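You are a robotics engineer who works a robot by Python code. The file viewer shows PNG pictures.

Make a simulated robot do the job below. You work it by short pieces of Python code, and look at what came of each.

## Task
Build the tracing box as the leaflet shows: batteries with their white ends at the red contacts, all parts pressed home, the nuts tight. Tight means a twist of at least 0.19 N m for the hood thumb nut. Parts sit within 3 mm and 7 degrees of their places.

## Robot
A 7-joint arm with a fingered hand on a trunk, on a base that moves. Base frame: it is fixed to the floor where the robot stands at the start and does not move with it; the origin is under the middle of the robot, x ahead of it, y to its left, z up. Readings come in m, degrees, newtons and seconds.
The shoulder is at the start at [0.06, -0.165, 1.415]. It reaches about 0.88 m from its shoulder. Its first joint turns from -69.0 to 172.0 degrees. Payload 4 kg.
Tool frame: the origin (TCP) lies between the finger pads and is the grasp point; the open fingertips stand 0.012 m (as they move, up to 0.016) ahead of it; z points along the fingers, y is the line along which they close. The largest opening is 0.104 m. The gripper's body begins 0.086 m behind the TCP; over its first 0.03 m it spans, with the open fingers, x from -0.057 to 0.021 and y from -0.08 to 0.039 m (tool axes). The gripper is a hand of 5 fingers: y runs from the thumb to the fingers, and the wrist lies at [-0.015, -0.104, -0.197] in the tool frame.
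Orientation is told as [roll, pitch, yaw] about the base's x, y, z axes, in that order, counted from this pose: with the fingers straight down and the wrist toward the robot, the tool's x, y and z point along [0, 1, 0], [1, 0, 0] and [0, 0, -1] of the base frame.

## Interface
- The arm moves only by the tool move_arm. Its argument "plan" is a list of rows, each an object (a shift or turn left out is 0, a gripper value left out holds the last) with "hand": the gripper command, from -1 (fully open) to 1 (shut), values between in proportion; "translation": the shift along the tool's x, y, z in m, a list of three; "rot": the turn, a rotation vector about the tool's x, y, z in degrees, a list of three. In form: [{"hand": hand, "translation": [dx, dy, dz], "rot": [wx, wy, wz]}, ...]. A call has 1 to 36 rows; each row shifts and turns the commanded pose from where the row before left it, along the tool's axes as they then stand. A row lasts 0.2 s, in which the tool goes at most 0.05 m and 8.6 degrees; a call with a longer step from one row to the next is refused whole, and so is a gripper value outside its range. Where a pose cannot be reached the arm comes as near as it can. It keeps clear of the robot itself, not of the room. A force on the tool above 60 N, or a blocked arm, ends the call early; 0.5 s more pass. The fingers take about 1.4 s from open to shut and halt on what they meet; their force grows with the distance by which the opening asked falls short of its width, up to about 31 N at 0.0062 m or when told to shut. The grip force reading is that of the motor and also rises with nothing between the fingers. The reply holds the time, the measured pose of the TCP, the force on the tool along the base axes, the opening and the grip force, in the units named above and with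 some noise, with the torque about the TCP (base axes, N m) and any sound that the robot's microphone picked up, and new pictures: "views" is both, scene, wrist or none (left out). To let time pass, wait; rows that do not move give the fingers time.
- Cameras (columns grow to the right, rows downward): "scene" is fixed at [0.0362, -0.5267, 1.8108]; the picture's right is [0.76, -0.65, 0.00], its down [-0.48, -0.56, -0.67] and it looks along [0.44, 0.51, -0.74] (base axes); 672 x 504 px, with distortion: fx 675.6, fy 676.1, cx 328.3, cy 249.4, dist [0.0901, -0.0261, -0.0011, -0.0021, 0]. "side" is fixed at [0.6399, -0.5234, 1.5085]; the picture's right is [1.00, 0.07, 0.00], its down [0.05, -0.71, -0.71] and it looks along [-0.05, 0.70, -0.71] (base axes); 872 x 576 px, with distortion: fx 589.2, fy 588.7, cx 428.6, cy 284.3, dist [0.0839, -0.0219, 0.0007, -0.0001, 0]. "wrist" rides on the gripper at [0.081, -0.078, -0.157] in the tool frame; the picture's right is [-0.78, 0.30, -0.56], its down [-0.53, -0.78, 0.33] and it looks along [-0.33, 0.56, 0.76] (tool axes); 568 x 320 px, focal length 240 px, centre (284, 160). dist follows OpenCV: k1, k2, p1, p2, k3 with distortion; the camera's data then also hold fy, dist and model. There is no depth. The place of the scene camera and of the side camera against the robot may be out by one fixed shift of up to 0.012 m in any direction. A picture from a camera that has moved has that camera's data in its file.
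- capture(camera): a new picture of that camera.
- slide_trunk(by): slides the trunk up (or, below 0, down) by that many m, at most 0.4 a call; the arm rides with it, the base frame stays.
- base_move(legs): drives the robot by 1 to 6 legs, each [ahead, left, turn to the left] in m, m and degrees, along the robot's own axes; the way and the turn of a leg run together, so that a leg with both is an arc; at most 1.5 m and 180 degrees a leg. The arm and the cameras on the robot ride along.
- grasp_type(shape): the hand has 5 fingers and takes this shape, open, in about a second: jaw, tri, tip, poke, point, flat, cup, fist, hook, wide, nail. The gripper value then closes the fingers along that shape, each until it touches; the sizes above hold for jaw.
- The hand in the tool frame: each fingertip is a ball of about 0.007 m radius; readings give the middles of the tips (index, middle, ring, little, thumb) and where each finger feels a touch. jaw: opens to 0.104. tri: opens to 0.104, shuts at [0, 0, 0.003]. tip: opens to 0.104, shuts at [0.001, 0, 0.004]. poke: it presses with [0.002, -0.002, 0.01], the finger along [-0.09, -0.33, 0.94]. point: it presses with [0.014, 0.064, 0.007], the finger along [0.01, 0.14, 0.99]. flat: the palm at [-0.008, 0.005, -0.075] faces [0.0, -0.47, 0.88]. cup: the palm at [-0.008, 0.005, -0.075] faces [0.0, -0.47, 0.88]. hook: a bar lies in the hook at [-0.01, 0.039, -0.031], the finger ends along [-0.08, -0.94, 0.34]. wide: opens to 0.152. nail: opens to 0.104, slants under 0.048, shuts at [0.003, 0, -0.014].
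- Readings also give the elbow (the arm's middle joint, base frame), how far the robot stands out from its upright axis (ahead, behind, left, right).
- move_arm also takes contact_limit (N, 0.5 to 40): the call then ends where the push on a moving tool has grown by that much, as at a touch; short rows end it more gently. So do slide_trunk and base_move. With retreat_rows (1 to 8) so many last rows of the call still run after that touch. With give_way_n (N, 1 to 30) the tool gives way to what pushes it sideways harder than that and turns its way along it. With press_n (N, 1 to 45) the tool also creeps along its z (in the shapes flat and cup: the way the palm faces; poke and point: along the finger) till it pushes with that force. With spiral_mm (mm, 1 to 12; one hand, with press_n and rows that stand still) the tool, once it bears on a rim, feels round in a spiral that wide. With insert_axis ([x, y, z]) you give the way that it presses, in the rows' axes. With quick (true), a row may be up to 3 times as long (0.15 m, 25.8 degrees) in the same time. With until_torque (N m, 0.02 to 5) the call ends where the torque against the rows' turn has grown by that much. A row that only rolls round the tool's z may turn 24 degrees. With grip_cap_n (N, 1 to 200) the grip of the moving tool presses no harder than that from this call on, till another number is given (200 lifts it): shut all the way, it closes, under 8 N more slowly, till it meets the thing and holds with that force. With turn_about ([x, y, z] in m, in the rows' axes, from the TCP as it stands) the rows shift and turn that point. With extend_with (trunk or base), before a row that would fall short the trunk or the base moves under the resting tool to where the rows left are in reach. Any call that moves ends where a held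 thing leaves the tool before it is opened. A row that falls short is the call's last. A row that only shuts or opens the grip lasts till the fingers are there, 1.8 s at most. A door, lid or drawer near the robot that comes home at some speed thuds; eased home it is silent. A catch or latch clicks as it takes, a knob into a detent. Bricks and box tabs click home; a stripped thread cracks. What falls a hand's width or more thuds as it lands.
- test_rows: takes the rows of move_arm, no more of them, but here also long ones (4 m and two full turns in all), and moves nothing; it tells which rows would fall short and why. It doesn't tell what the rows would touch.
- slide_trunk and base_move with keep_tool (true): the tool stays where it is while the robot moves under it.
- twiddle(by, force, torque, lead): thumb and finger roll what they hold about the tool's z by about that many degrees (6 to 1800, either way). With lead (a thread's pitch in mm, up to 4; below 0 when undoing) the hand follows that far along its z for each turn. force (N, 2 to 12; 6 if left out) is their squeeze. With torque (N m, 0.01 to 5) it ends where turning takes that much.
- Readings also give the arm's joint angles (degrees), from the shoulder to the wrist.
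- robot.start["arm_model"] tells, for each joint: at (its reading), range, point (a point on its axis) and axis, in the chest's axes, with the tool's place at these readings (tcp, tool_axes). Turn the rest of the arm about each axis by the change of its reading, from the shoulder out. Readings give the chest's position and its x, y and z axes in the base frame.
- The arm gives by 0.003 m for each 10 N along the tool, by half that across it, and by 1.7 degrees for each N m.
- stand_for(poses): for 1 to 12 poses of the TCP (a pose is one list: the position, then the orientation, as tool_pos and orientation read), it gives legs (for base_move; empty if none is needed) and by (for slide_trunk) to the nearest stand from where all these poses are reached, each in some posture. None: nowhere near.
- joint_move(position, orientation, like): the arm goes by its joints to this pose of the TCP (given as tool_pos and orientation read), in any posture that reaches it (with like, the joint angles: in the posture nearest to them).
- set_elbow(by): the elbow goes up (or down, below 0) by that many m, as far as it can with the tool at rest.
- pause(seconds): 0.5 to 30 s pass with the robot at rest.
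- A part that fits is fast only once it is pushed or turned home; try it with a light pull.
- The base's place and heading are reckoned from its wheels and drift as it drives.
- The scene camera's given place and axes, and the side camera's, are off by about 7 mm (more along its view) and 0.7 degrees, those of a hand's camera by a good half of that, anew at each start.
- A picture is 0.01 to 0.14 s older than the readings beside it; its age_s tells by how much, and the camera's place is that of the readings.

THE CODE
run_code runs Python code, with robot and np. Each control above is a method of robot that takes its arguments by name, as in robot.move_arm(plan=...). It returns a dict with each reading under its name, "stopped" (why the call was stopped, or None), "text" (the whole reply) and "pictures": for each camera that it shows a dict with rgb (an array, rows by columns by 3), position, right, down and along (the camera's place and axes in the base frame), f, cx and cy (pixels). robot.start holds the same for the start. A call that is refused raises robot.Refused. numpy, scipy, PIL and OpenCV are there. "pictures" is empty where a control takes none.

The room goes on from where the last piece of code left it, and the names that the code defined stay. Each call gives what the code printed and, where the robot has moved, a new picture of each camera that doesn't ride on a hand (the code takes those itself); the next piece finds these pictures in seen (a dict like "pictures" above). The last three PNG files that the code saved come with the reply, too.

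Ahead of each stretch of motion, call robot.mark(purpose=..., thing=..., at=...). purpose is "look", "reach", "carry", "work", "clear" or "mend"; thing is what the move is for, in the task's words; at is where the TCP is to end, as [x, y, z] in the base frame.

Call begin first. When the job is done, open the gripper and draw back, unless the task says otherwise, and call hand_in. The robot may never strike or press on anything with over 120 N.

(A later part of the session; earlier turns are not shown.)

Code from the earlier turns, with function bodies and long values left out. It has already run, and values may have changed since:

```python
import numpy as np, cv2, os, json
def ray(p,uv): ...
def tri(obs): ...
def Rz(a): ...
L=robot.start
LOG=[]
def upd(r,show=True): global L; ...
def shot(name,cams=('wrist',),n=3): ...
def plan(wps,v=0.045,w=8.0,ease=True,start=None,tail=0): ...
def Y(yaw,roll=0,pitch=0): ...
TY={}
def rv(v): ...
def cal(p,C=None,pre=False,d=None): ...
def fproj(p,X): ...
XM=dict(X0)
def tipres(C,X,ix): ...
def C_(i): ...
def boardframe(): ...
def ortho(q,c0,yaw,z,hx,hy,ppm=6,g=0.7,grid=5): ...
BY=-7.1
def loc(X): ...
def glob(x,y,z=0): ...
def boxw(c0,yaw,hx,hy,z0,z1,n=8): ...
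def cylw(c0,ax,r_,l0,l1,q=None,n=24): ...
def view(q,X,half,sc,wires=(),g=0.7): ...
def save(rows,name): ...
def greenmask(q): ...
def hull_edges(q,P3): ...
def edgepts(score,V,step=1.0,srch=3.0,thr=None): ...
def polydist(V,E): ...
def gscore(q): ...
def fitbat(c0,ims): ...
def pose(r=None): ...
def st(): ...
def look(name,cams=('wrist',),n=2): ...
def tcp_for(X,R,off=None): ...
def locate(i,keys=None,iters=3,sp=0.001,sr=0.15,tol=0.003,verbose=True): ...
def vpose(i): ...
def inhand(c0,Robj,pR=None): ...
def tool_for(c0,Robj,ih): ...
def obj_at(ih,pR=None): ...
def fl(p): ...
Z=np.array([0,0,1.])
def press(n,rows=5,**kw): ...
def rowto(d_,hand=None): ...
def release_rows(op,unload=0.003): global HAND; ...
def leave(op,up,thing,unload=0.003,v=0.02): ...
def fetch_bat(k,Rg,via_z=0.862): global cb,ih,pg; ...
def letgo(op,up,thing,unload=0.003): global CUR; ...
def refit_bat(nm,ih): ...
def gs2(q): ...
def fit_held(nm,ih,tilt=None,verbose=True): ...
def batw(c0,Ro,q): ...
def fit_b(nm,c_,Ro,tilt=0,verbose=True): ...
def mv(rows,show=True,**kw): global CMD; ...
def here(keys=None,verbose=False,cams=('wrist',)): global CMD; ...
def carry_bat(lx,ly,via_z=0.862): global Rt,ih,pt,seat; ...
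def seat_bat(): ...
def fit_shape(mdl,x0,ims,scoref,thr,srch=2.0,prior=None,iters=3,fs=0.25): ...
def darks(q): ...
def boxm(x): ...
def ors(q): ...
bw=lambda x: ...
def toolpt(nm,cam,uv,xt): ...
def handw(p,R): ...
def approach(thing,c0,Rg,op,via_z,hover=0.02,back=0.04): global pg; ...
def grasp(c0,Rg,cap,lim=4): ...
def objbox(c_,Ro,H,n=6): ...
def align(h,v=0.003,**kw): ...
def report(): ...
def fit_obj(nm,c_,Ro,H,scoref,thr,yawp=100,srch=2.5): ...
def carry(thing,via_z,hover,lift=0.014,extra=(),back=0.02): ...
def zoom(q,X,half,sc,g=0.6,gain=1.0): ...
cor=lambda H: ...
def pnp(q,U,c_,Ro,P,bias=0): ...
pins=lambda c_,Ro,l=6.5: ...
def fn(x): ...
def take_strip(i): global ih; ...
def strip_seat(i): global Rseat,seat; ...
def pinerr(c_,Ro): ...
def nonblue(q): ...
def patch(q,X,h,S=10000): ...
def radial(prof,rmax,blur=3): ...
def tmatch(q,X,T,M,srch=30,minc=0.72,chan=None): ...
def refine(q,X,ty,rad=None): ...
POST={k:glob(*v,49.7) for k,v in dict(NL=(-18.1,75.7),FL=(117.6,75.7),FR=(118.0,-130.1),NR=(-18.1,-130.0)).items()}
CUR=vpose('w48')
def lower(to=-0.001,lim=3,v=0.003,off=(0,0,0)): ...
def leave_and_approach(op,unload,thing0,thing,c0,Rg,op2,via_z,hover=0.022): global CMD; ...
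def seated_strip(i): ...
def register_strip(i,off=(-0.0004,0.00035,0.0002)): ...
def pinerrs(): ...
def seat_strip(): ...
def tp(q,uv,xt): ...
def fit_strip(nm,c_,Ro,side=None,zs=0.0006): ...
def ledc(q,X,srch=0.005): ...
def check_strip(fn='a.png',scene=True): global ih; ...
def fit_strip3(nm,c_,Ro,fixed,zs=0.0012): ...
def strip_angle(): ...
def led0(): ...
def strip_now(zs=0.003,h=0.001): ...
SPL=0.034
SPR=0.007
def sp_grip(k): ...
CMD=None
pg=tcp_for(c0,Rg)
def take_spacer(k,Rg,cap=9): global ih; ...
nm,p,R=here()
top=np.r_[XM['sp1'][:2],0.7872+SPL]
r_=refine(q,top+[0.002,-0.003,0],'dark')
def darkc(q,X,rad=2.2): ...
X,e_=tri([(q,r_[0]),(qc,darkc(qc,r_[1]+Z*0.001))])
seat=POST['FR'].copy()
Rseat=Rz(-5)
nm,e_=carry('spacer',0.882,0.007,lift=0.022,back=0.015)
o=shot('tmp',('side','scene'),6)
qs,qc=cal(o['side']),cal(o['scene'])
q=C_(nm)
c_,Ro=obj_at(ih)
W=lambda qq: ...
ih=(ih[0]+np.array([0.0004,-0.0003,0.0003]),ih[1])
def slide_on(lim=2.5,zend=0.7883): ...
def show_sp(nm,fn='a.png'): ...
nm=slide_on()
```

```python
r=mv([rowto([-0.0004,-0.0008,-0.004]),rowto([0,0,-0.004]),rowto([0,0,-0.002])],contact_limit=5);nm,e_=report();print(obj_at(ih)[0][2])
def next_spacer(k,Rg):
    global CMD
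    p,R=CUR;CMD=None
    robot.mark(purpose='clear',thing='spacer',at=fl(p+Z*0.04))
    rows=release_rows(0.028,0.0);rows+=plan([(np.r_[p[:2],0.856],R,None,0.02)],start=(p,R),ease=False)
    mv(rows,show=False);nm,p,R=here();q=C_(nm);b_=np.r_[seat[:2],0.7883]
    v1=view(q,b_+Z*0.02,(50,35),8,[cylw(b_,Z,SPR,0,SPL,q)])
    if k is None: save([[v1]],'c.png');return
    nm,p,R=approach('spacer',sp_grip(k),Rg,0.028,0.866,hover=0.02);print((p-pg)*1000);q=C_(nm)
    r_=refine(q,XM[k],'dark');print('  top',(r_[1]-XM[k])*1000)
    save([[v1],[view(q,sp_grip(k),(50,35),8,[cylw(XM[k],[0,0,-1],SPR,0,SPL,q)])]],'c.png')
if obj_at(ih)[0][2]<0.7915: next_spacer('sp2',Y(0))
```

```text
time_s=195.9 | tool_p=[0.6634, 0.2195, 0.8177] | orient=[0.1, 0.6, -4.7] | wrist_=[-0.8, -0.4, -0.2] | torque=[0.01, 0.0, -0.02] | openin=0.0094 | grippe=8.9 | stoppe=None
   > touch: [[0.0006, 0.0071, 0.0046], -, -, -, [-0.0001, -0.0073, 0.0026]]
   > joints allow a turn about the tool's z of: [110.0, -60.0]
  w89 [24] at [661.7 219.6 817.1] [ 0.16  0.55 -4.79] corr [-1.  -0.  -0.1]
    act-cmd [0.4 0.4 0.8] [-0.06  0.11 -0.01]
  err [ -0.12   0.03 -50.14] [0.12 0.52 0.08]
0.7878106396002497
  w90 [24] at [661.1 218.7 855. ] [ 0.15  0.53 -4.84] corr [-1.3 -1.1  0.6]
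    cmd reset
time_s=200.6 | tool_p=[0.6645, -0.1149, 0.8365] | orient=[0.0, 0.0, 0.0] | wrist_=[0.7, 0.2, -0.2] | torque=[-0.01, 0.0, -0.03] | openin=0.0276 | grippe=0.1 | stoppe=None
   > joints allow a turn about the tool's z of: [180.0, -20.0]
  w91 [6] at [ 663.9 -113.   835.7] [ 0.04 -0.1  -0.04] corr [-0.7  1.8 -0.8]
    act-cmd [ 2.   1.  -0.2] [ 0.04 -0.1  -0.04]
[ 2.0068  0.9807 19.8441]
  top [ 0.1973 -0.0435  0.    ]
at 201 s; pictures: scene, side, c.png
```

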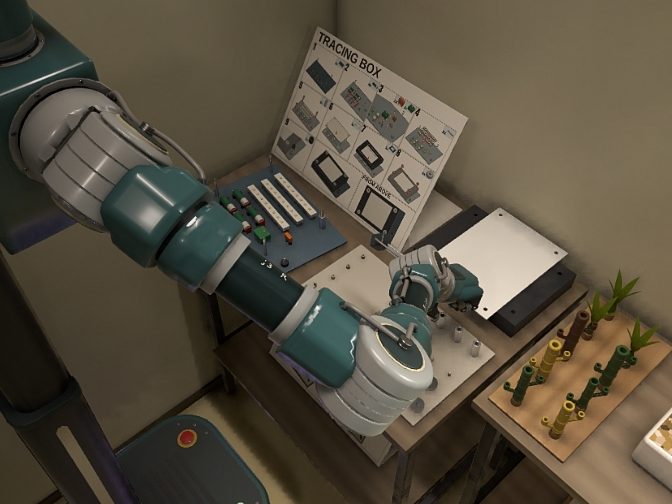

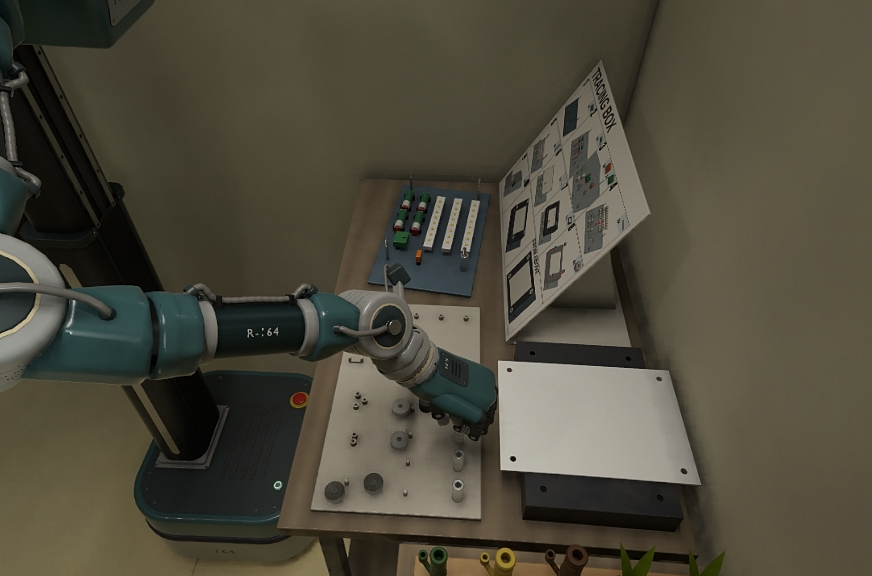

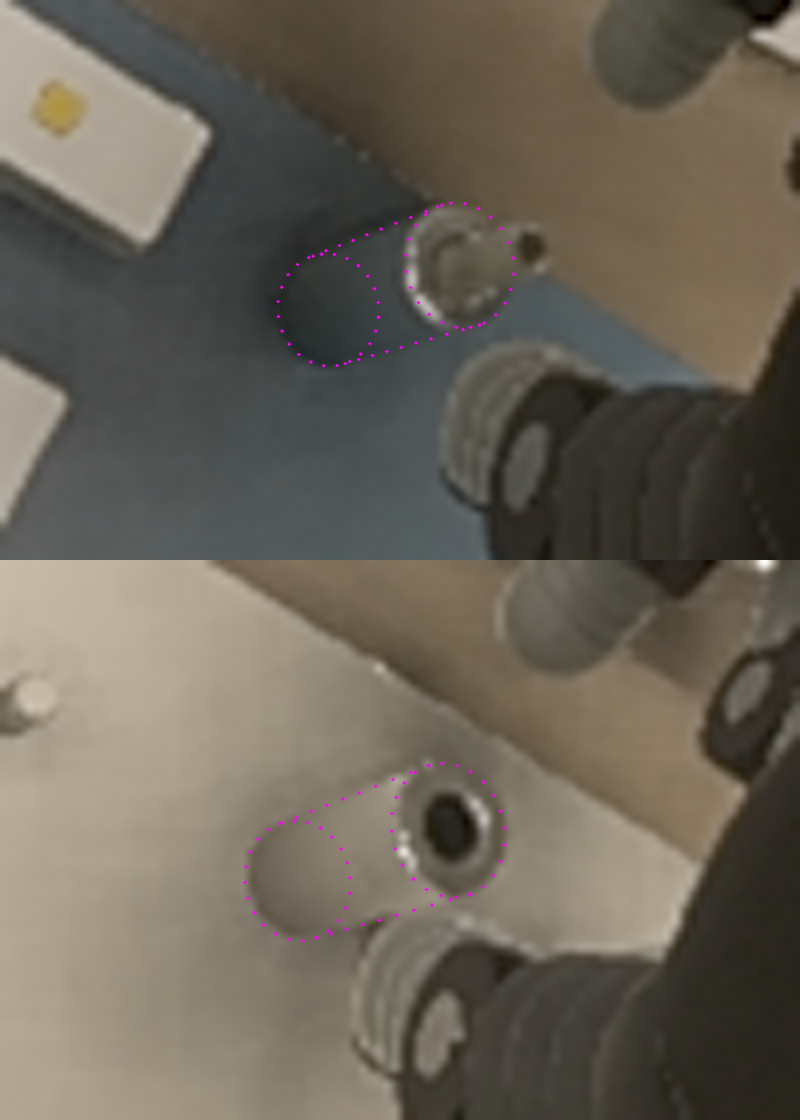

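```python
def sp_inhand(nm,zprior):
    """top hole ray in the hand picture, depth fixed by priors on height and pinch centre"""
    q=C_(nm);p,R=CUR;X0=p+R@np.array([0,0,zprior]);r_=refine(q,X0+R@[-0.001,0.001,0],'dark');o_,d_=ray(q,r_[0]);o_=R.T@(o_-p);d_=R.T@d_
    tt=[t for t in L['touch'] if not isinstance(t,str) and t is not None];mid=np.mean([tt[0],tt[-1]],0)
    w_=np.array([1/1.6,1/1.0,1/1.3])**2;tg=np.array([mid[0],mid[1],zprior]);s_=((tg-o_)*d_*w_).sum()/(d_*d_*w_).sum();T=o_+s_*d_
    print('  top in hand',np.round(T*1000,2),'touch mid',np.round(mid*1000,1));return T
def take_spacer(k,Rg,cap=8):
    global ih,ZP
    c0=sp_grip(k)-Rg@[0.0004,0,0];TY.pop(k,None)
    out=grasp(c0,Rg,cap);assert out is not None
    nm,p,R=out;print(L['fingertips'][0],L['fingertips'][4])
    top=np.r_[XM[k][:2],0.7872+SPL];ZP=(R.T@(top-p))[2]-0.0005;T=sp_inhand(nm,ZP);top2=p+R@T;print('  top moved',np.round((top2-top)*1000,2))
    ih=inhand(top2-Z*SPL,Rg@Y(0).T);q=C_(nm)
    save([[view(q,c0,(50,35),10,[cylw(top2,[0,0,-1],SPR,0,SPL,q)])]],'b.png');return nm
print(L['touch'])
nm0=take_spacer('sp2',Y(0))
assert 0.006<L['opening']<0.017
seat=POST['NR'].copy();Rseat=Rz(-5)
nm,e_=carry('spacer',0.882,0.008,lift=0.02,back=0.015)
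T=sp_inhand(nm,ZP);print(T*1000-(ih[0]+ih[1][:,2]*SPL)*1000)
show_sp(nm)
```

```text
Traceback (most recent call last):
  File "code111", line 15, in <module>
    print(L['touch'])
          ~^^^^^^^^^
KeyError: 'touch'
at 201 s; pictures: none, as the robot has not moved
```

```python
print([r['touch'] for r in LOG if 'touch' in r][-1])
nm0=take_spacer('sp2',Y(0))
assert 0.006<L['opening']<0.017
seat=POST['NR'].copy();Rseat=Rz(-5)
nm,e_=carry('spacer',0.882,0.008,lift=0.02,back=0.015)
T=sp_inhand(nm,ZP);print(T*1000-(ih[0]+ih[1][:,2]*SPL)*1000)
show_sp(nm)
```

```text
[[0.0006, 0.0071, 0.0046], None, None, None, [-0.0001, -0.0073, 0.0026]]
time_s=202.1 | tool_p=[0.6607, -0.1164, 0.8166] | orient=[0.0, 0.0, 0.1] | wrist_=[-0.2, 0.1, 0.6] | torque=[0.0, -0.03, -0.02] | openin=0.0276 | grippe=0.1 | stoppe=None
   > joints allow a turn about the tool's z of: [180.0, -20.0]
time_s=203.6 | tool_p=[0.661, -0.1168, 0.8167] | orient=[0.0, -0.1, 0.1] | wrist_=[0.1, 0.5, 0.3] | torque=[-0.02, -0.04, 0.01] | openin=0.0109 | grippe=7.7 | stoppe=None
   > mean force: [0.04, -0.19, 0.22]
   > touch: [[0.0018, 0.0072, 0.0033], -, -, -, [0.0025, -0.0073, 0.0022]]
   > joints allow a turn about the tool's z of: [180.0, -20.0]
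  w92 [5] at [ 661.4 -115.2  816.2] [ 0.03 -0.2  -0.02] corr [ 0.   1.  -0.8]
    act-cmd [1.5 0.2 0.1] [ 0.08 -0.29 -0.05]
[0.0017, 0.0114, 0.0037] [0.0005, -0.0119, 0.003]
Traceback (most recent call last):
  File "code112", line 2, in <module>
    nm0=take_spacer('sp2',Y(0))
  File "code111", line 12, in take_spacer
    top=np.r_[XM[k][:2],0.7872+SPL];ZP=(R.T@(top-p))[2]-0.0005;T=sp_inhand(nm,ZP);top2=p+R@T;print('  top moved',np.round((top2-top)*1000,2))
                                                                 ~~~~~~~~~^^^^^^^
  File "code111", line 3, in sp_inhand
    q=C_(nm);p,R=CUR;X0=p+R@np.array([0,0,zprior]);r_=refine(q,X0+R@[-0.001,0.001,0],'dark');o_,d_=ray(q,r_[0]);o_=R.T@(o_-p);d_=R.T@d_
                                                                                                         ~~^^^
TypeError: 'NoneType' object is not subscriptable
at 204 s; pictures: scene, side
```

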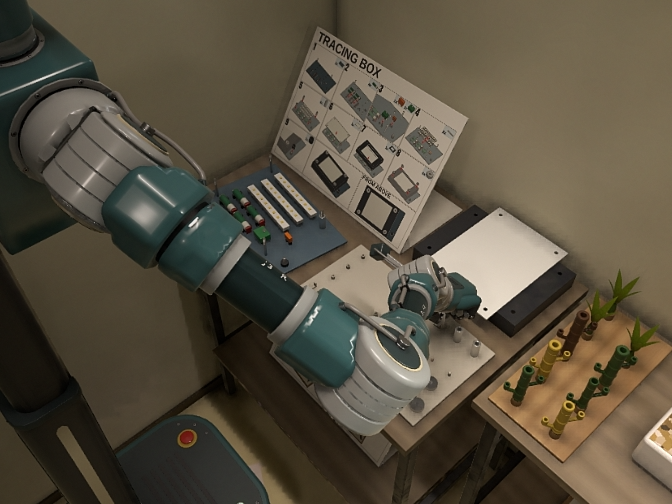

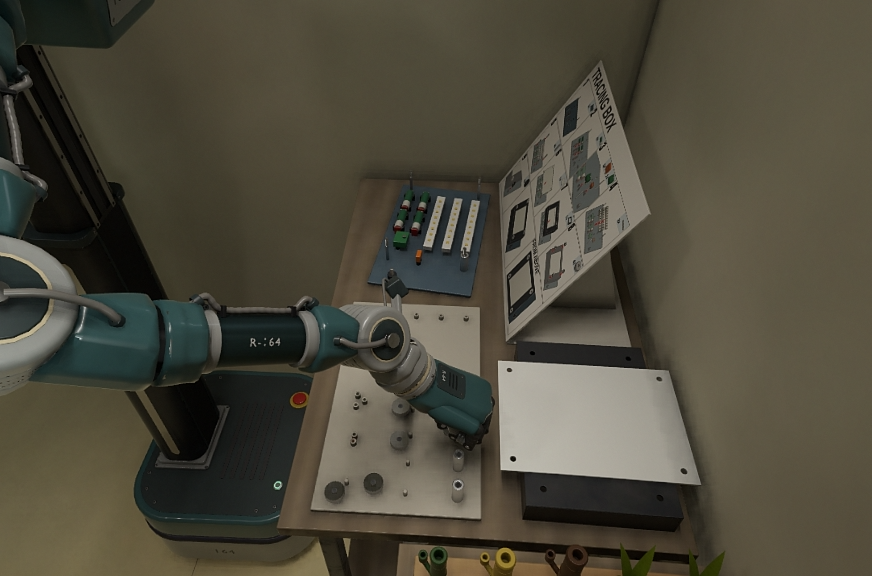

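```python
def sp_inhand(nm,zprior):
    q=C_(nm);p,R=CUR
    tt=[t for t in L['touch'] if t is not None];mid=np.mean([tt[0],tt[-1]],0)
    r_=None
    for d_ in ([0,0],[-1,1],[1,-1],[1,1],[-1,-1],[-2,2],[2,-2],[2,0],[-2,0],[0,2],[0,-2]):
        r_=refine(q,p+R@np.array([mid[0]+d_[0]/1000,mid[1]+d_[1]/1000,zprior]),'dark')
        if r_ and 0.0024<r_[2]<0.0042: break
    r_=refine(q,r_[1],'dark') or r_
    o_,d_=ray(q,r_[0]);o_=R.T@(o_-p);d_=R.T@d_
    w_=np.array([1/1.6,1/1.0,1/1.3])**2;tg=np.array([mid[0],mid[1],zprior]);s_=((tg-o_)*d_*w_).sum()/(d_*d_*w_).sum();T=o_+s_*d_
    print('  top in hand',np.round(T*1000,2),'touch mid',np.round(mid*1000,1),round(r_[2]*1000,2));return T
nm='w92';p,R=CUR;k='sp2';Rg=Y(0)
top=np.r_[XM[k][:2],0.7872+SPL];T=sp_inhand(nm,ZP);top2=p+R@T;print('  top moved',np.round((top2-top)*1000,2))
ih=inhand(top2-Z*SPL,Rg@Y(0).T);q=C_(nm)
save([[view(q,top,(50,35),10,[cylw(top2,[0,0,-1],SPR,0,SPL,q)])]],'b.png')
```

```text
top in hand [ 3.01  0.11 -5.37] touch mid [ 2.2 -0.1  2.8] 3.6
  top moved [-0.48  1.49  0.35]
at 204 s; pictures: b.png
```

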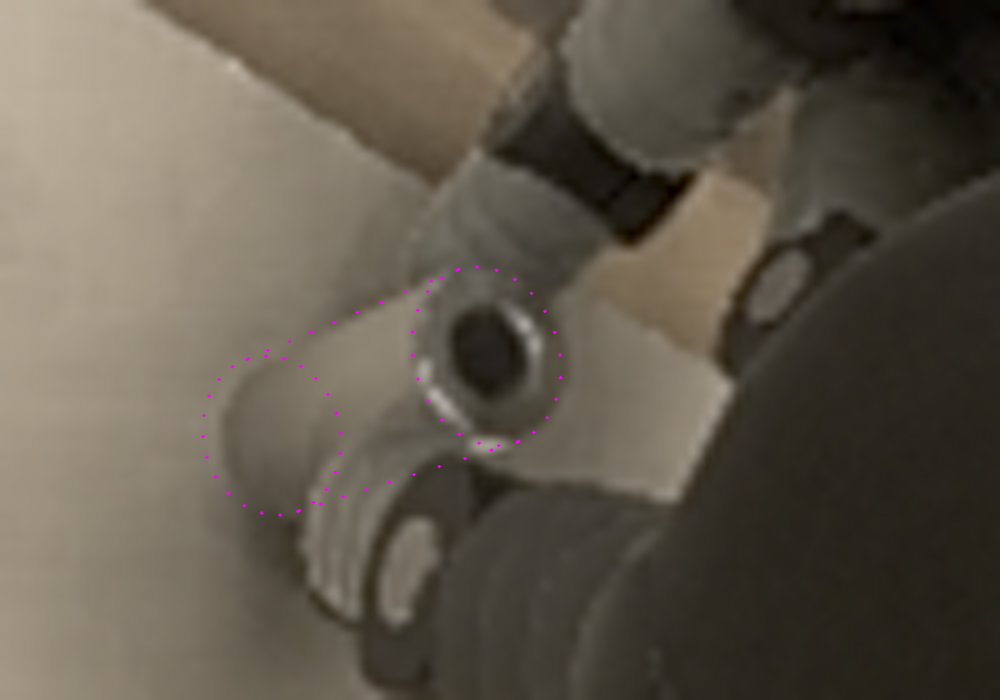

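```python
def rot_to(ax):
    ax=np.asarray(ax,float)/np.linalg.norm(ax);w_=np.cross(Z,ax);s_=np.linalg.norm(w_)
    return rv(w_/s_*np.arcsin(s_)) if s_>1e-9 else np.eye(3)
def set_sp(top2,bot,Rg):
    global ih
    ax=(top2-bot)/np.linalg.norm(top2-bot);ih=inhand(top2-ax*SPL,rot_to(ax)@Rg@Y(0).T)
set_sp(top2,np.r_[XM['sp2'][:2],0.7875],Y(0))
seat=POST['NR'].copy();Rseat=Rz(-5)
nm,e_=carry('spacer',0.882,0.008,lift=0.02,back=0.015)
T=sp_inhand(nm,ZP);print(T*1000-(ih[0]+ih[1][:,2]*SPL)*1000)
show_sp(nm)
```

```text
time_s=207.3 | tool_p=[0.5259, 0.2323, 0.8755] | orient=[2.4, 0.9, -5.0] | wrist_=[0.0, -0.8, 0.1] | torque=[-0.01, 0.0, 0.01] | openin=0.0084 | grippe=8.2 | stoppe=None
   > touch: [[0.0012, 0.0071, 0.0041], -, -, -, [0.002, -0.0064, 0.0029]]
   > joints allow a turn about the tool's z of: [60.0, -90.0]
  w93 [24] at [525.5 233.4 875.6] [ 2.42  0.76 -5.02] corr [-0.9  0.6 -0.3]
    act-cmd [0.7 1.2 1. ] [-0.02 -0.14 -0.07]
  err [-0.99  0.79  9.13] [-0.1   0.15 -0.01]
  top in hand [ 3.06  0.41 -5.08] touch mid [1.6 0.4 3.5] 3.13
[0.0563 0.2986 0.2968]
at 207 s; pictures: scene, side, a.png
```

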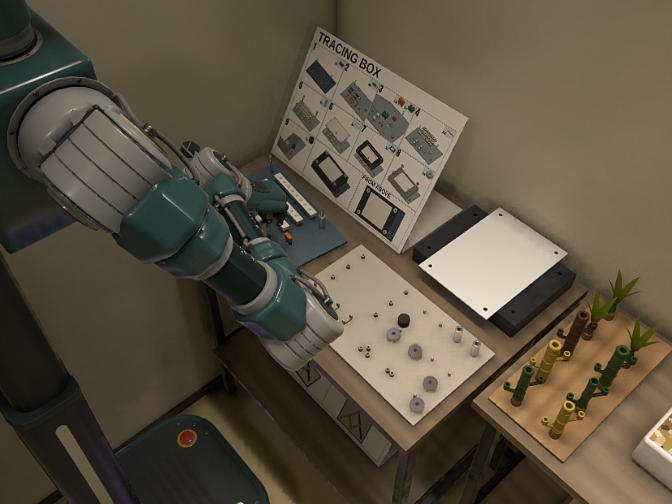

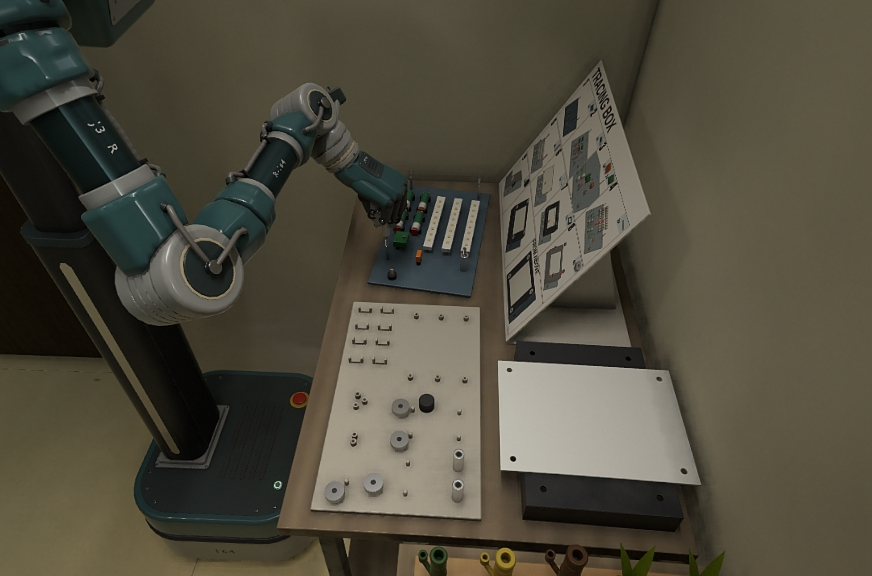

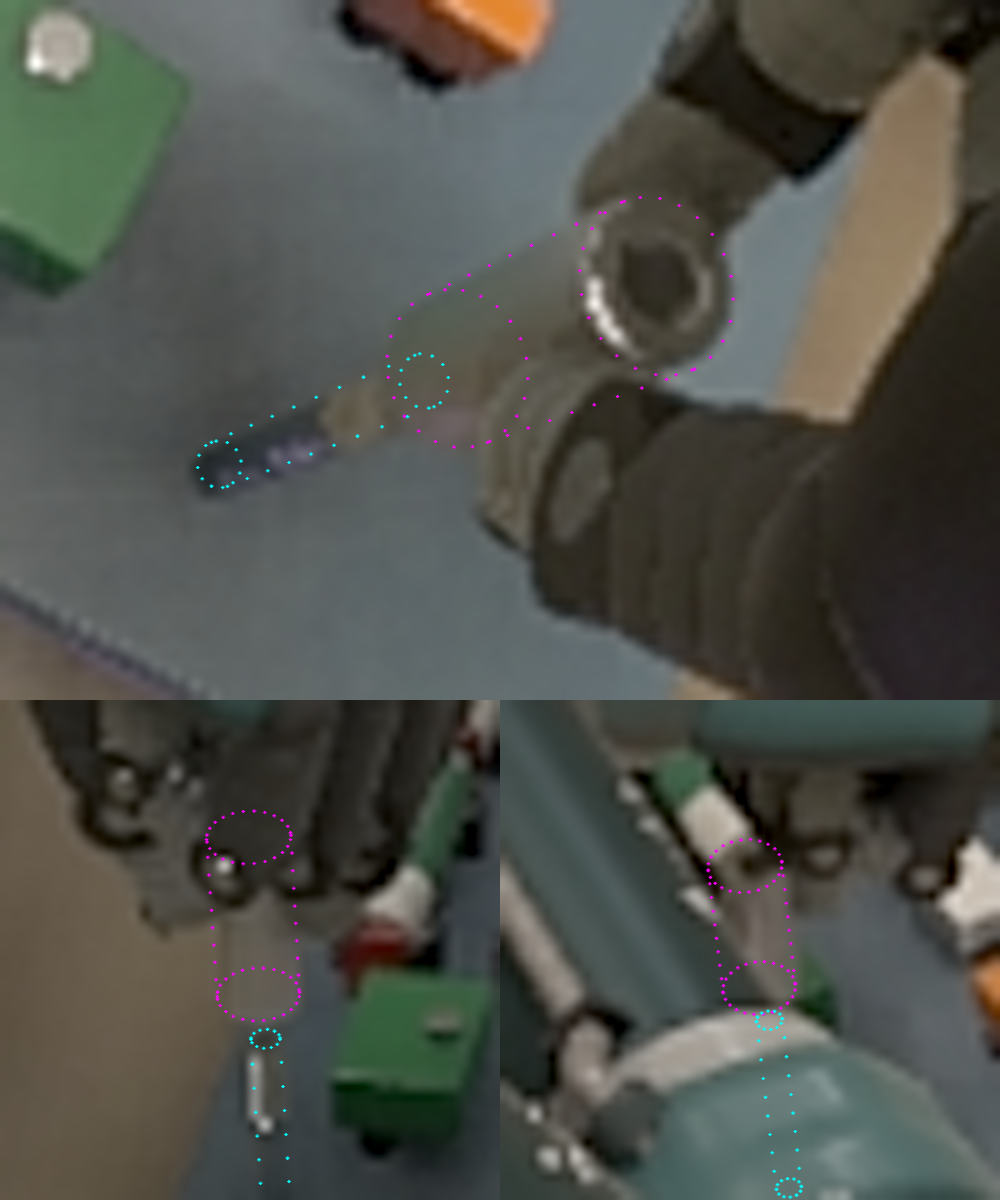

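```python
def slide_on(zend=0.7883):
    p,R=CUR;pt,Rt=tool_for(seat,Rseat,ih);dz=zend-seat[2]
    robot.mark(purpose='carry',thing='spacer',at=fl(pt+Z*dz))
    r=mv(plan([(np.r_[pt[:2],min(p[2]-0.001,pt[2]+0.003)],Rt,None,0.004),(pt-Z*0.005,Rt,None,0.003),(pt+Z*(dz+0.004),Rt,None,0.005),(pt+Z*(dz-0.0012),Rt,None,0.003)],start=CUR,ease=False),contact_limit=4)
    nm,e_=report();print('  bottom z',obj_at(ih)[0][2]);return nm
seat=seat+[-0.0003,0,0]
nm=slide_on();show_sp(nm)
if obj_at(ih)[0][2]<0.7915: next_spacer('sp3',Y(15))
```

```text
time_s=210.6 | tool_p=[0.5257, 0.2317, 0.8157] | orient=[2.5, 0.8, -4.9] | wrist_=[0.1, 0.4, 2.5] | torque=[0.02, -0.02, -0.03] | openin=0.0084 | grippe=7.8 | stoppe=None
   > touch: [[0.0012, 0.0064, 0.0038], -, -, -, [0.001, -0.0064, 0.002]]
   > joints allow a turn about the tool's z of: [80.0, -100.0]
  w94 [29] at [526.  232.2 816. ] [ 2.52  0.63 -4.91] corr [-0.6  0.4 -0.4]
    act-cmd [0.8 0.9 1.4] [-0.04 -0.13  0.03]
  err [  0.02  -0.25 -50.47] [-0.01  0.01  0.1 ]
  bottom z 0.7874868382881941
  w95 [27] at [524.9 233.4 854.7] [ 2.5   0.71 -4.96] corr [-0.8  0.  -0.4]
    cmd reset
time_s=215.9 | tool_p=[0.6633, -0.1558, 0.8372] | orient=[-0.1, -0.5, 14.9] | wrist_=[-0.1, 0.3, -0.5] | torque=[0.02, -0.01, 0.0] | openin=0.027 | grippe=0.1 | stoppe=None
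   > joints allow a turn about the tool's z of: [200.0, 0.0]
  w96 [8] at [ 664.  -155.3  836.1] [ 0.04 -0.5  14.88] corr [ 0.9  0.3 -0.1]
    act-cmd [ 2.1 -1.3  0.2] [ 0.17 -0.47 -0.12]
[ 2.1085 -1.334  20.2172]
  top [0.2263 0.253  0.    ]
at 216 s; pictures: scene, side, a.png, c.png
```

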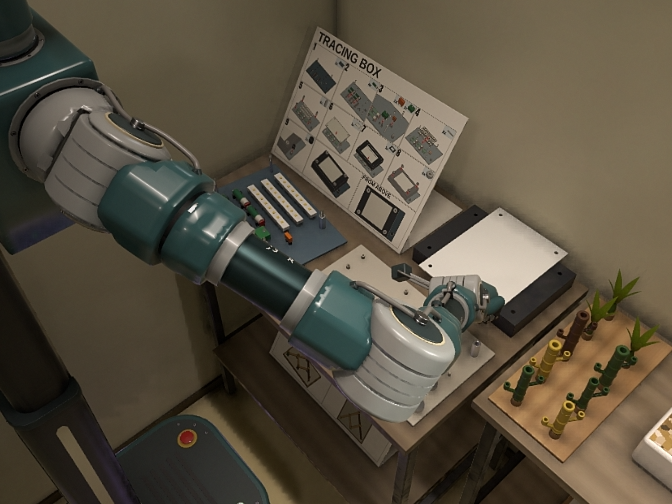

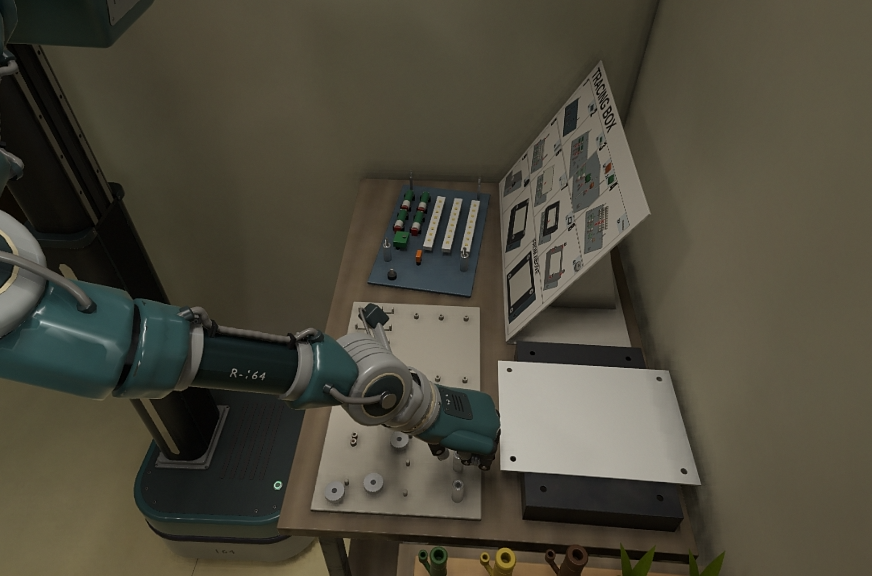

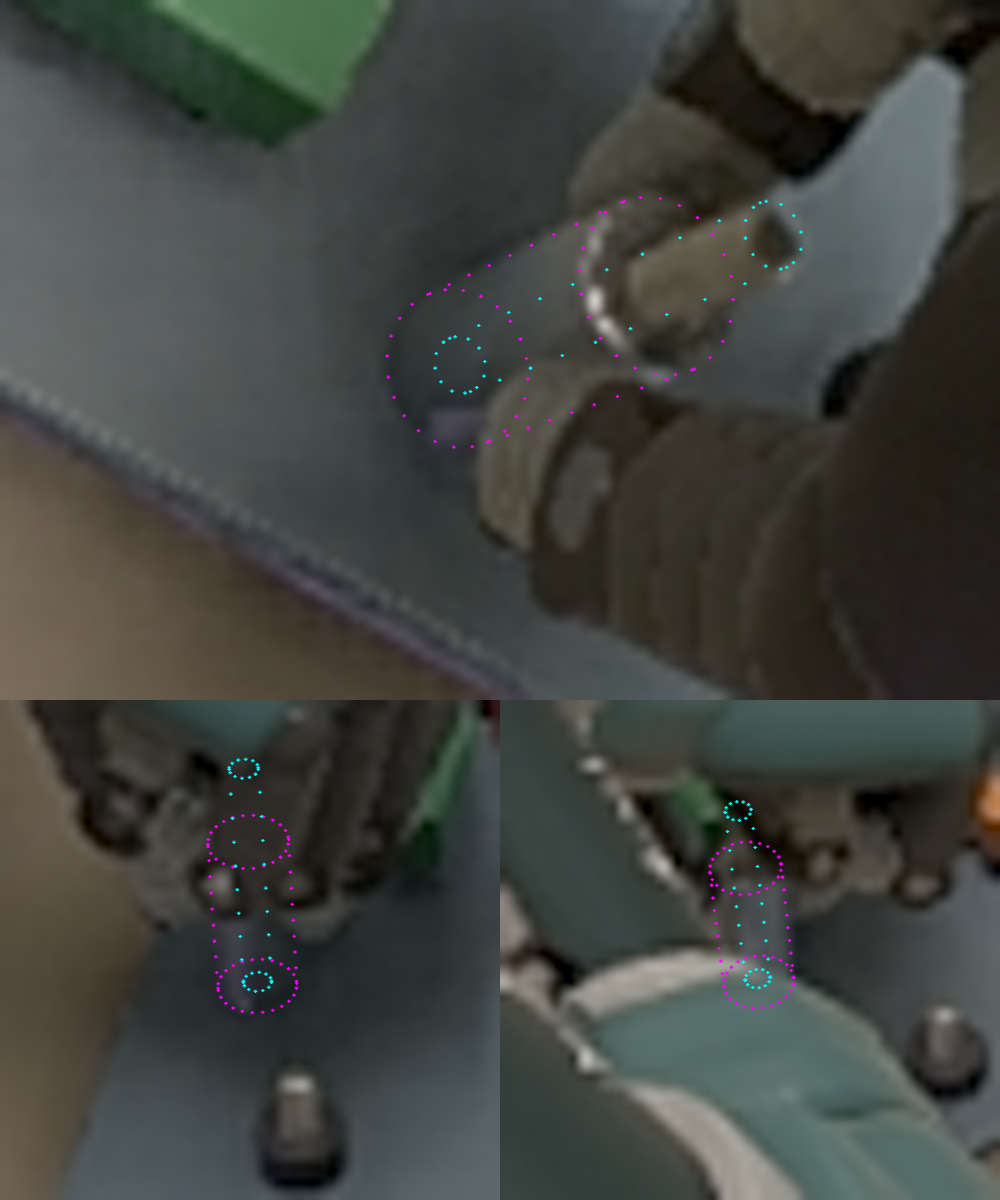

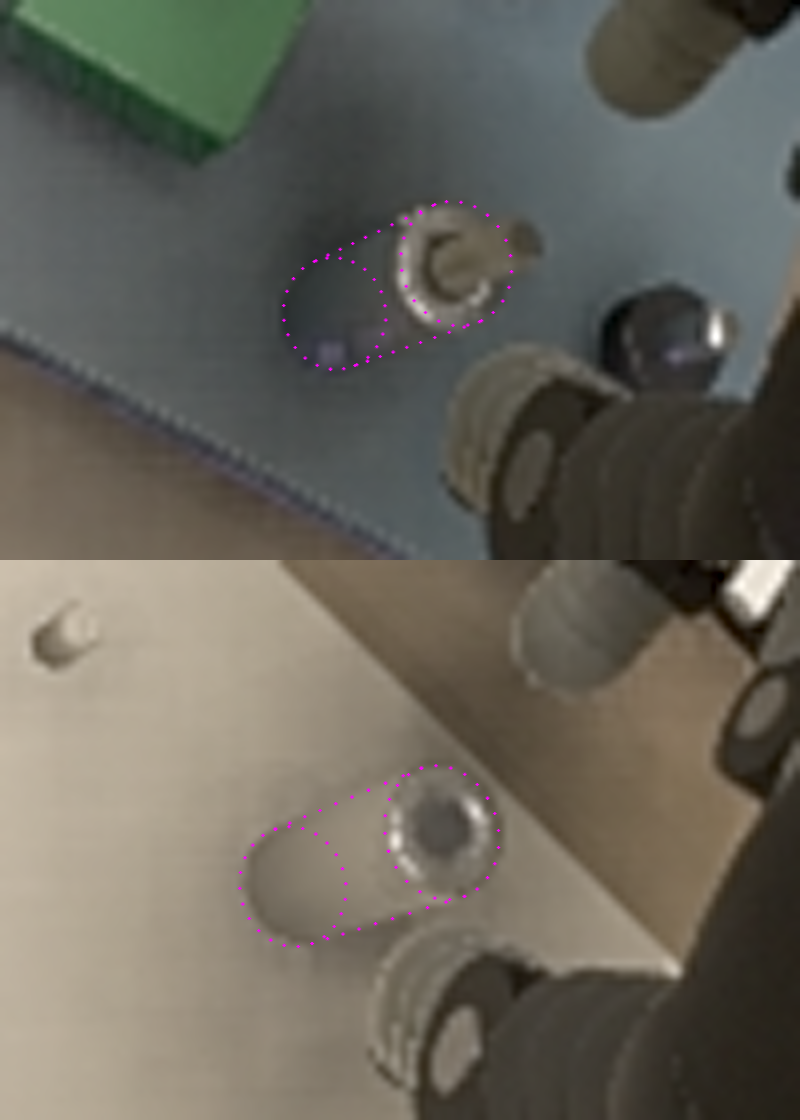

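```python
print(L['joint angles'],L['elbow'],[j['range'] for j in robot.start['arm_model']['joints']] if 'joints' in robot.start['arm_model'] else robot.start['arm_model'])
pg=tcp_for(sp_grip('sp3'),Y(15));Rt=Y(42);pt=POST['FL']+Z*0.037
rows=plan([(pg,Y(15),None,0.02),(pg+Z*0.02,Y(15),None,0.02),(np.r_[pg[:2]+[0,0.02],0.882],Y(15),None,0.045),(np.r_[pt[:2]-[0,0.015],0.882],Rt,None,0.045),(pt,Rt),(pt-Z*0.058,Rt)],start=CUR,ease=False)
t=robot.test_rows(plan=rows);print(len(rows),t['text'])
```

```text
[44.9, 64.7, -84.8, 84.5, 50.2, -17.4, 29.0] [0.3262, -0.2857, 1.2356] {'at': [-1.68, -10.34, -81.62, 99.89, 139.52, 100.29, -109.41], 'range': [[-66.0, 170.0], [-23.0, 147.0], [-147.0, 147.0], [2.0, 144.0], [-164.0, 164.0], [-115.0, 115.0], [-172.0, 172.0]], 'point': [[0.0595, -0.095, -0.0001], [0.0595, -0.165, -0.0001], [0.0566, -0.1467, -0.1004], [0.0528, -0.0846, -0.331], [0.0685, 0.0173, -0.315], [0.1019, 0.2193, -0.2411], [0.135, 0.2193, -0.285]], 'axis': [[0.0, -1.0, 0.0], [-0.9996, 0.0, 0.029], [-0.0286, 0.1795, -0.9834], [0.9881, -0.1434, -0.0549], [0.1535, 0.9279, 0.3396], [-0.753, 0.3324, -0.5678], [0.6021, 0.0, -0.7984]], 'slides': [False, False, False, False, False, False, False], 'tcp': [0.2064, 0.2343, -0.4383], 'tool_axes': [[0.0, 1.0, 0.0], [1.0, 0.0, 0.0003], [0.0003, 0.0, -1.0]]}
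17 every row is in reach
fingertips at the last pose, as now bent (base frame): [[0.7, 0.436, 0.811], [0.687, 0.414, 0.862], [0.696, 0.399, 0.871], [0.703, 0.39, 0.877], [0.668, 0.408, 0.812]]
at 216 s; pictures: scene, side
```

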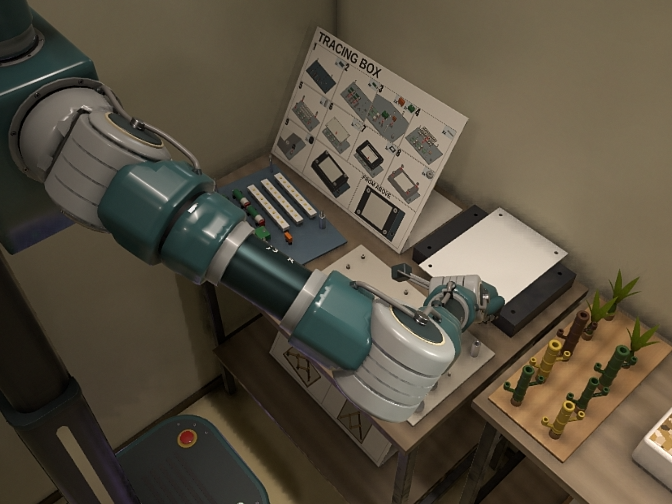

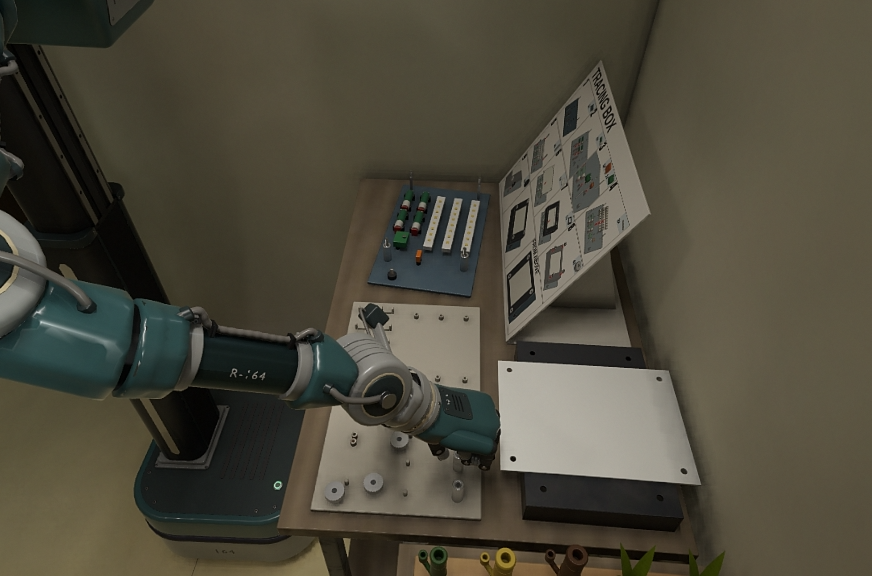

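```python
def take_spacer(k,Rg,cap=8):
    global ih,ZP
    c0=sp_grip(k);TY.pop(k,None)
    out=grasp(c0,Rg,cap);assert out is not None
    nm,p,R=out;print(L['fingertips'][0],L['fingertips'][4])
    top=np.r_[XM[k][:2],0.7872+SPL];ZP=(R.T@(top-p))[2]-0.0004;T=sp_inhand(nm,ZP);top2=p+R@T;print('  top moved',np.round((top2-top)*1000,2))
    set_sp(top2,np.r_[XM[k][:2],0.7875],Rg);q=C_(nm);c_,Ro=obj_at(ih)
    save([[view(q,c0,(50,35),10,[cylw(c_,Ro[:,2],SPR,0,SPL,q)])]],'b.png');return nm
nm0=take_spacer('sp3',Y(15))
assert 0.006<L['opening']<0.017
seat=POST['FL'].copy();Rseat=Rz(42)
nm,e_=carry('spacer',0.882,0.008,lift=0.02,back=0.015)
T=sp_inhand(nm,ZP);print(T*1000-(ih[0]+ih[1][:,2]*SPL)*1000)
show_sp(nm)
```

```text
time_s=217.6 | tool_p=[0.6617, -0.1537, 0.8157] | orient=[-0.2, 0.0, 14.9] | wrist_=[0.1, 0.7, 0.2] | torque=[0.02, 0.01, -0.03] | openin=0.027 | grippe=0.2 | stoppe=None
   > joints allow a turn about the tool's z of: [190.0, 0.0]
time_s=219.8 | tool_p=[0.6603, -0.1547, 0.8171] | orient=[-0.2, 0.0, 14.9] | wrist_=[2.1, 0.2, 0.5] | torque=[-0.03, -0.03, -0.06] | openin=0.0097 | grippe=8.4 | stoppe=None
   > mean force: [0.62, -0.04, 0.08]
   > touch: [[0.0009, 0.006, 0.0041], -, -, -, [-0.0002, -0.0085, 0.0021]]
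   > joints allow a turn about the tool's z of: [190.0, 0.0]
  w97 [4] at [ 661.6 -152.7  815.5] [-0.15  0.01 14.9 ] corr [ 0.6  1.  -1. ]
    act-cmd [ 1.9 -0.  -0.2] [ 0.02 -0.5  -0.22]
[0.0011, 0.0112, 0.004] [0.0003, -0.0136, 0.0021]
  top in hand [-0.93 -2.12 -5.81] touch mid [ 0.4 -1.3  3.1] 3.85
  top moved [-2.08 -0.46  0.12]
time_s=225.0 | tool_p=[0.6847, 0.4229, 0.8737] | orient=[0.2, 3.6, 42.1] | wrist_=[-0.3, 0.2, 0.2] | torque=[0.0, -0.04, 0.0] | openin=0.0102 | grippe=4.1 | stoppe=None
   > touch: [[0.0001, 0.0055, 0.0042], -, -, -, [0.0007, -0.0081, 0.0029]]
   > joints allow a turn about the tool's z of: [50.0, -50.0]
  w98 [9] at [684.4 423.2 874.5] [ 0.18  3.55 42.16] corr [ 0.  -0.3  0.5]
    act-cmd [ 0.6 -1.3  0.7] [ 0.2  -0.42  0.02]
  err [-2.9  -1.49  8.47] [0.17 0.08 0.24]
  top in hand [-0.25 -1.54 -6.12] touch mid [ 0.4 -1.3  3.6] 3.43
[ 0.6786  0.5779 -0.3085]
at 225 s; pictures: scene, side, b.png, a.png
```

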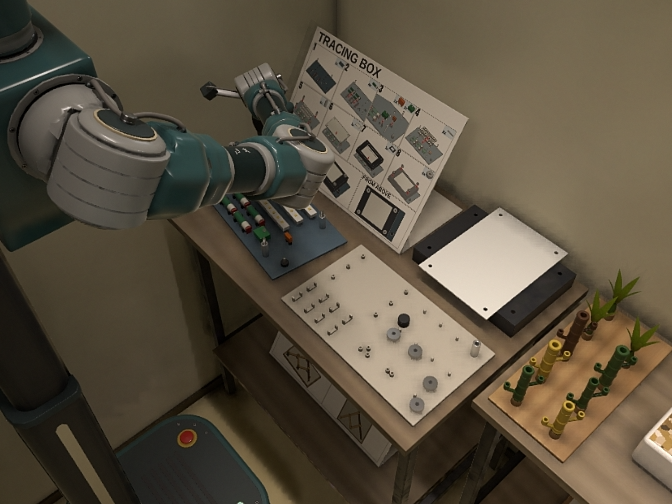

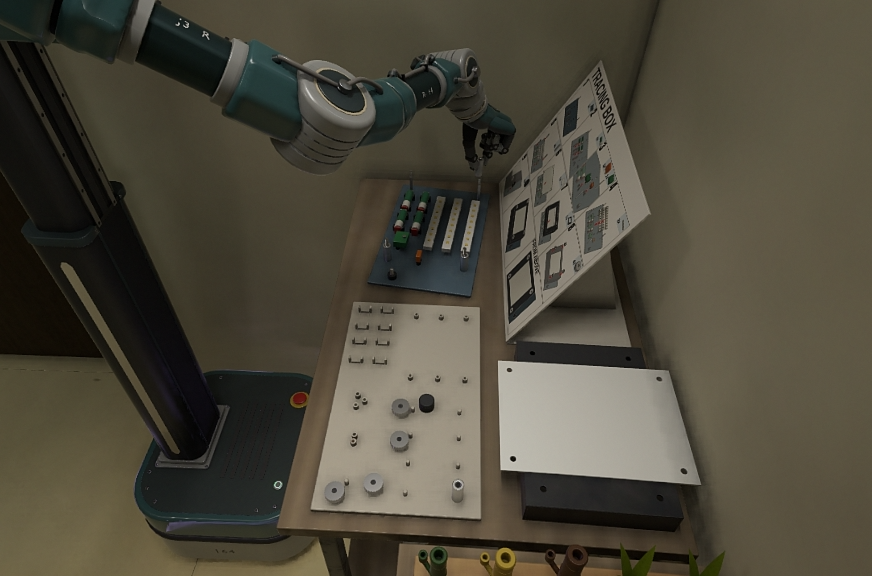

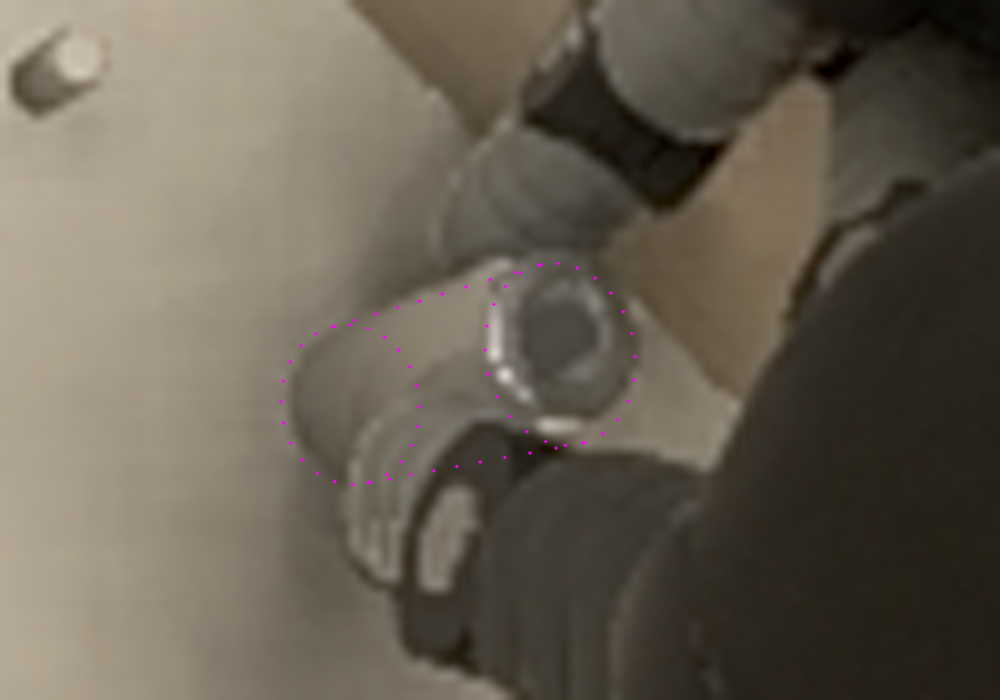

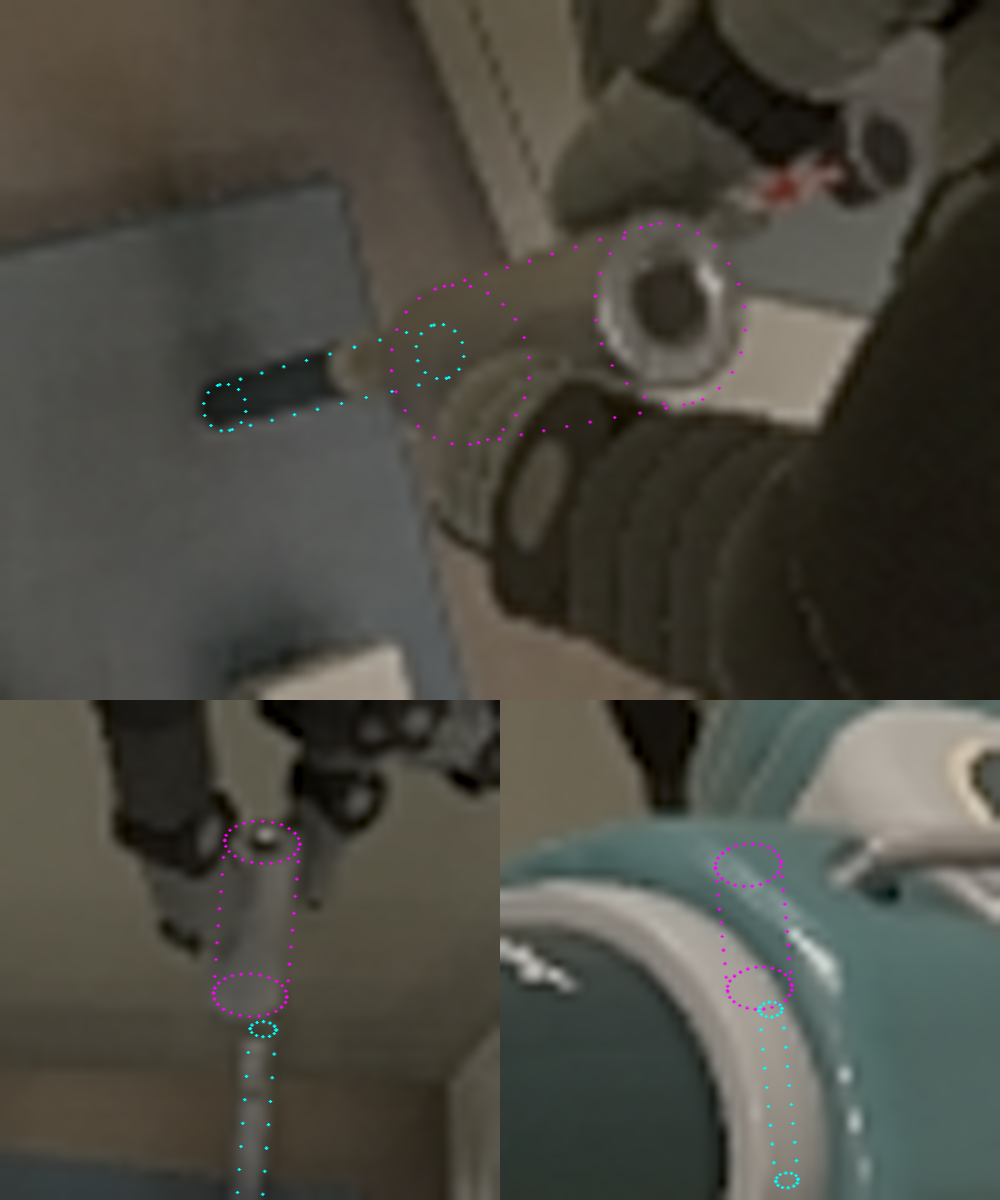

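```python
TH=radial([(0,0),(3.2,1)],5.5)
def sp_inhand(nm,zprior):
    q=C_(nm);p,R=CUR
    tt=[t for t in L['touch'] if t is not None];mid=np.mean([tt[0],tt[-1]],0)
    r_=tmatch(q,p+R@np.array([mid[0],mid[1],zprior]),*TH,srch=45,minc=0.5,chan=lambda A:np.log(np.minimum(A.mean(2),np.percentile(A.mean(2),60))+15))
    o_,d_=ray(q,r_[0]);o_=R.T@(o_-p);d_=R.T@d_
    w_=np.array([1/1.6,1/1.0,1/1.3])**2;tg=np.array([mid[0],mid[1],zprior]);s_=((tg-o_)*d_*w_).sum()/(d_*d_*w_).sum();T=o_+s_*d_
    print('  top in hand',np.round(T*1000,2),'touch mid',np.round(mid*1000,1),round(r_[2],2));return T
def boost(q,X,half,sc,wires=(),lo=2,hi=90):
    u,v=np.round(fproj(q,X)[0]).astype(int);hx,hy=half;A=np.asarray(q['rgb'],np.float32);B=A[max(v-hy,0):v+hy,max(u-hx,0):u+hx]
    a=np.percentile(B,lo,axis=(0,1));b=np.percentile(B,hi,axis=(0,1));q2=dict(q);q2['rgb']=np.clip((A-a)/(b-a),0,1)*255
    return view(q2,X,half,sc,wires,g=0.9)
T=sp_inhand(nm,ZP);p,R=CUR
c_,Ro=obj_at(ih);bot=c_;top2=p+R@T
set_sp(top2,bot,Y(42));c_,Ro=obj_at(ih);print(R.T@(c_-p)*1000,Rz(BY).T@(c_-seat)*1000)
q=C_(nm);q['rgb']=shot('tmp',('wrist',),10)['wrist']['rgb'];qs=cal(shot('tmp',('side',),12)['side'])
W=lambda qq:[cylw(c_,Ro[:,2],SPR,0,SPL,qq),cylw(seat,[0,0,-1],0.0025,0,0.0497,qq,12)]
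X=c_+Z*0.01
save([[boost(q,X,(25,16),14,W(q)),boost(q,X,(25,16),14)],[boost(qs,c_,(14,22),14,W(qs),hi=99),boost(qs,c_,(14,22),14,hi=99)]],'a.png')
```

```text
top in hand [-0.26 -1.61 -6.06] touch mid [ 0.4 -1.3  3.6] 0.97
[-0.9282  0.0099 27.8994] [-2.9006 -1.4889  8.699 ]
at 225 s; pictures: a.png
```

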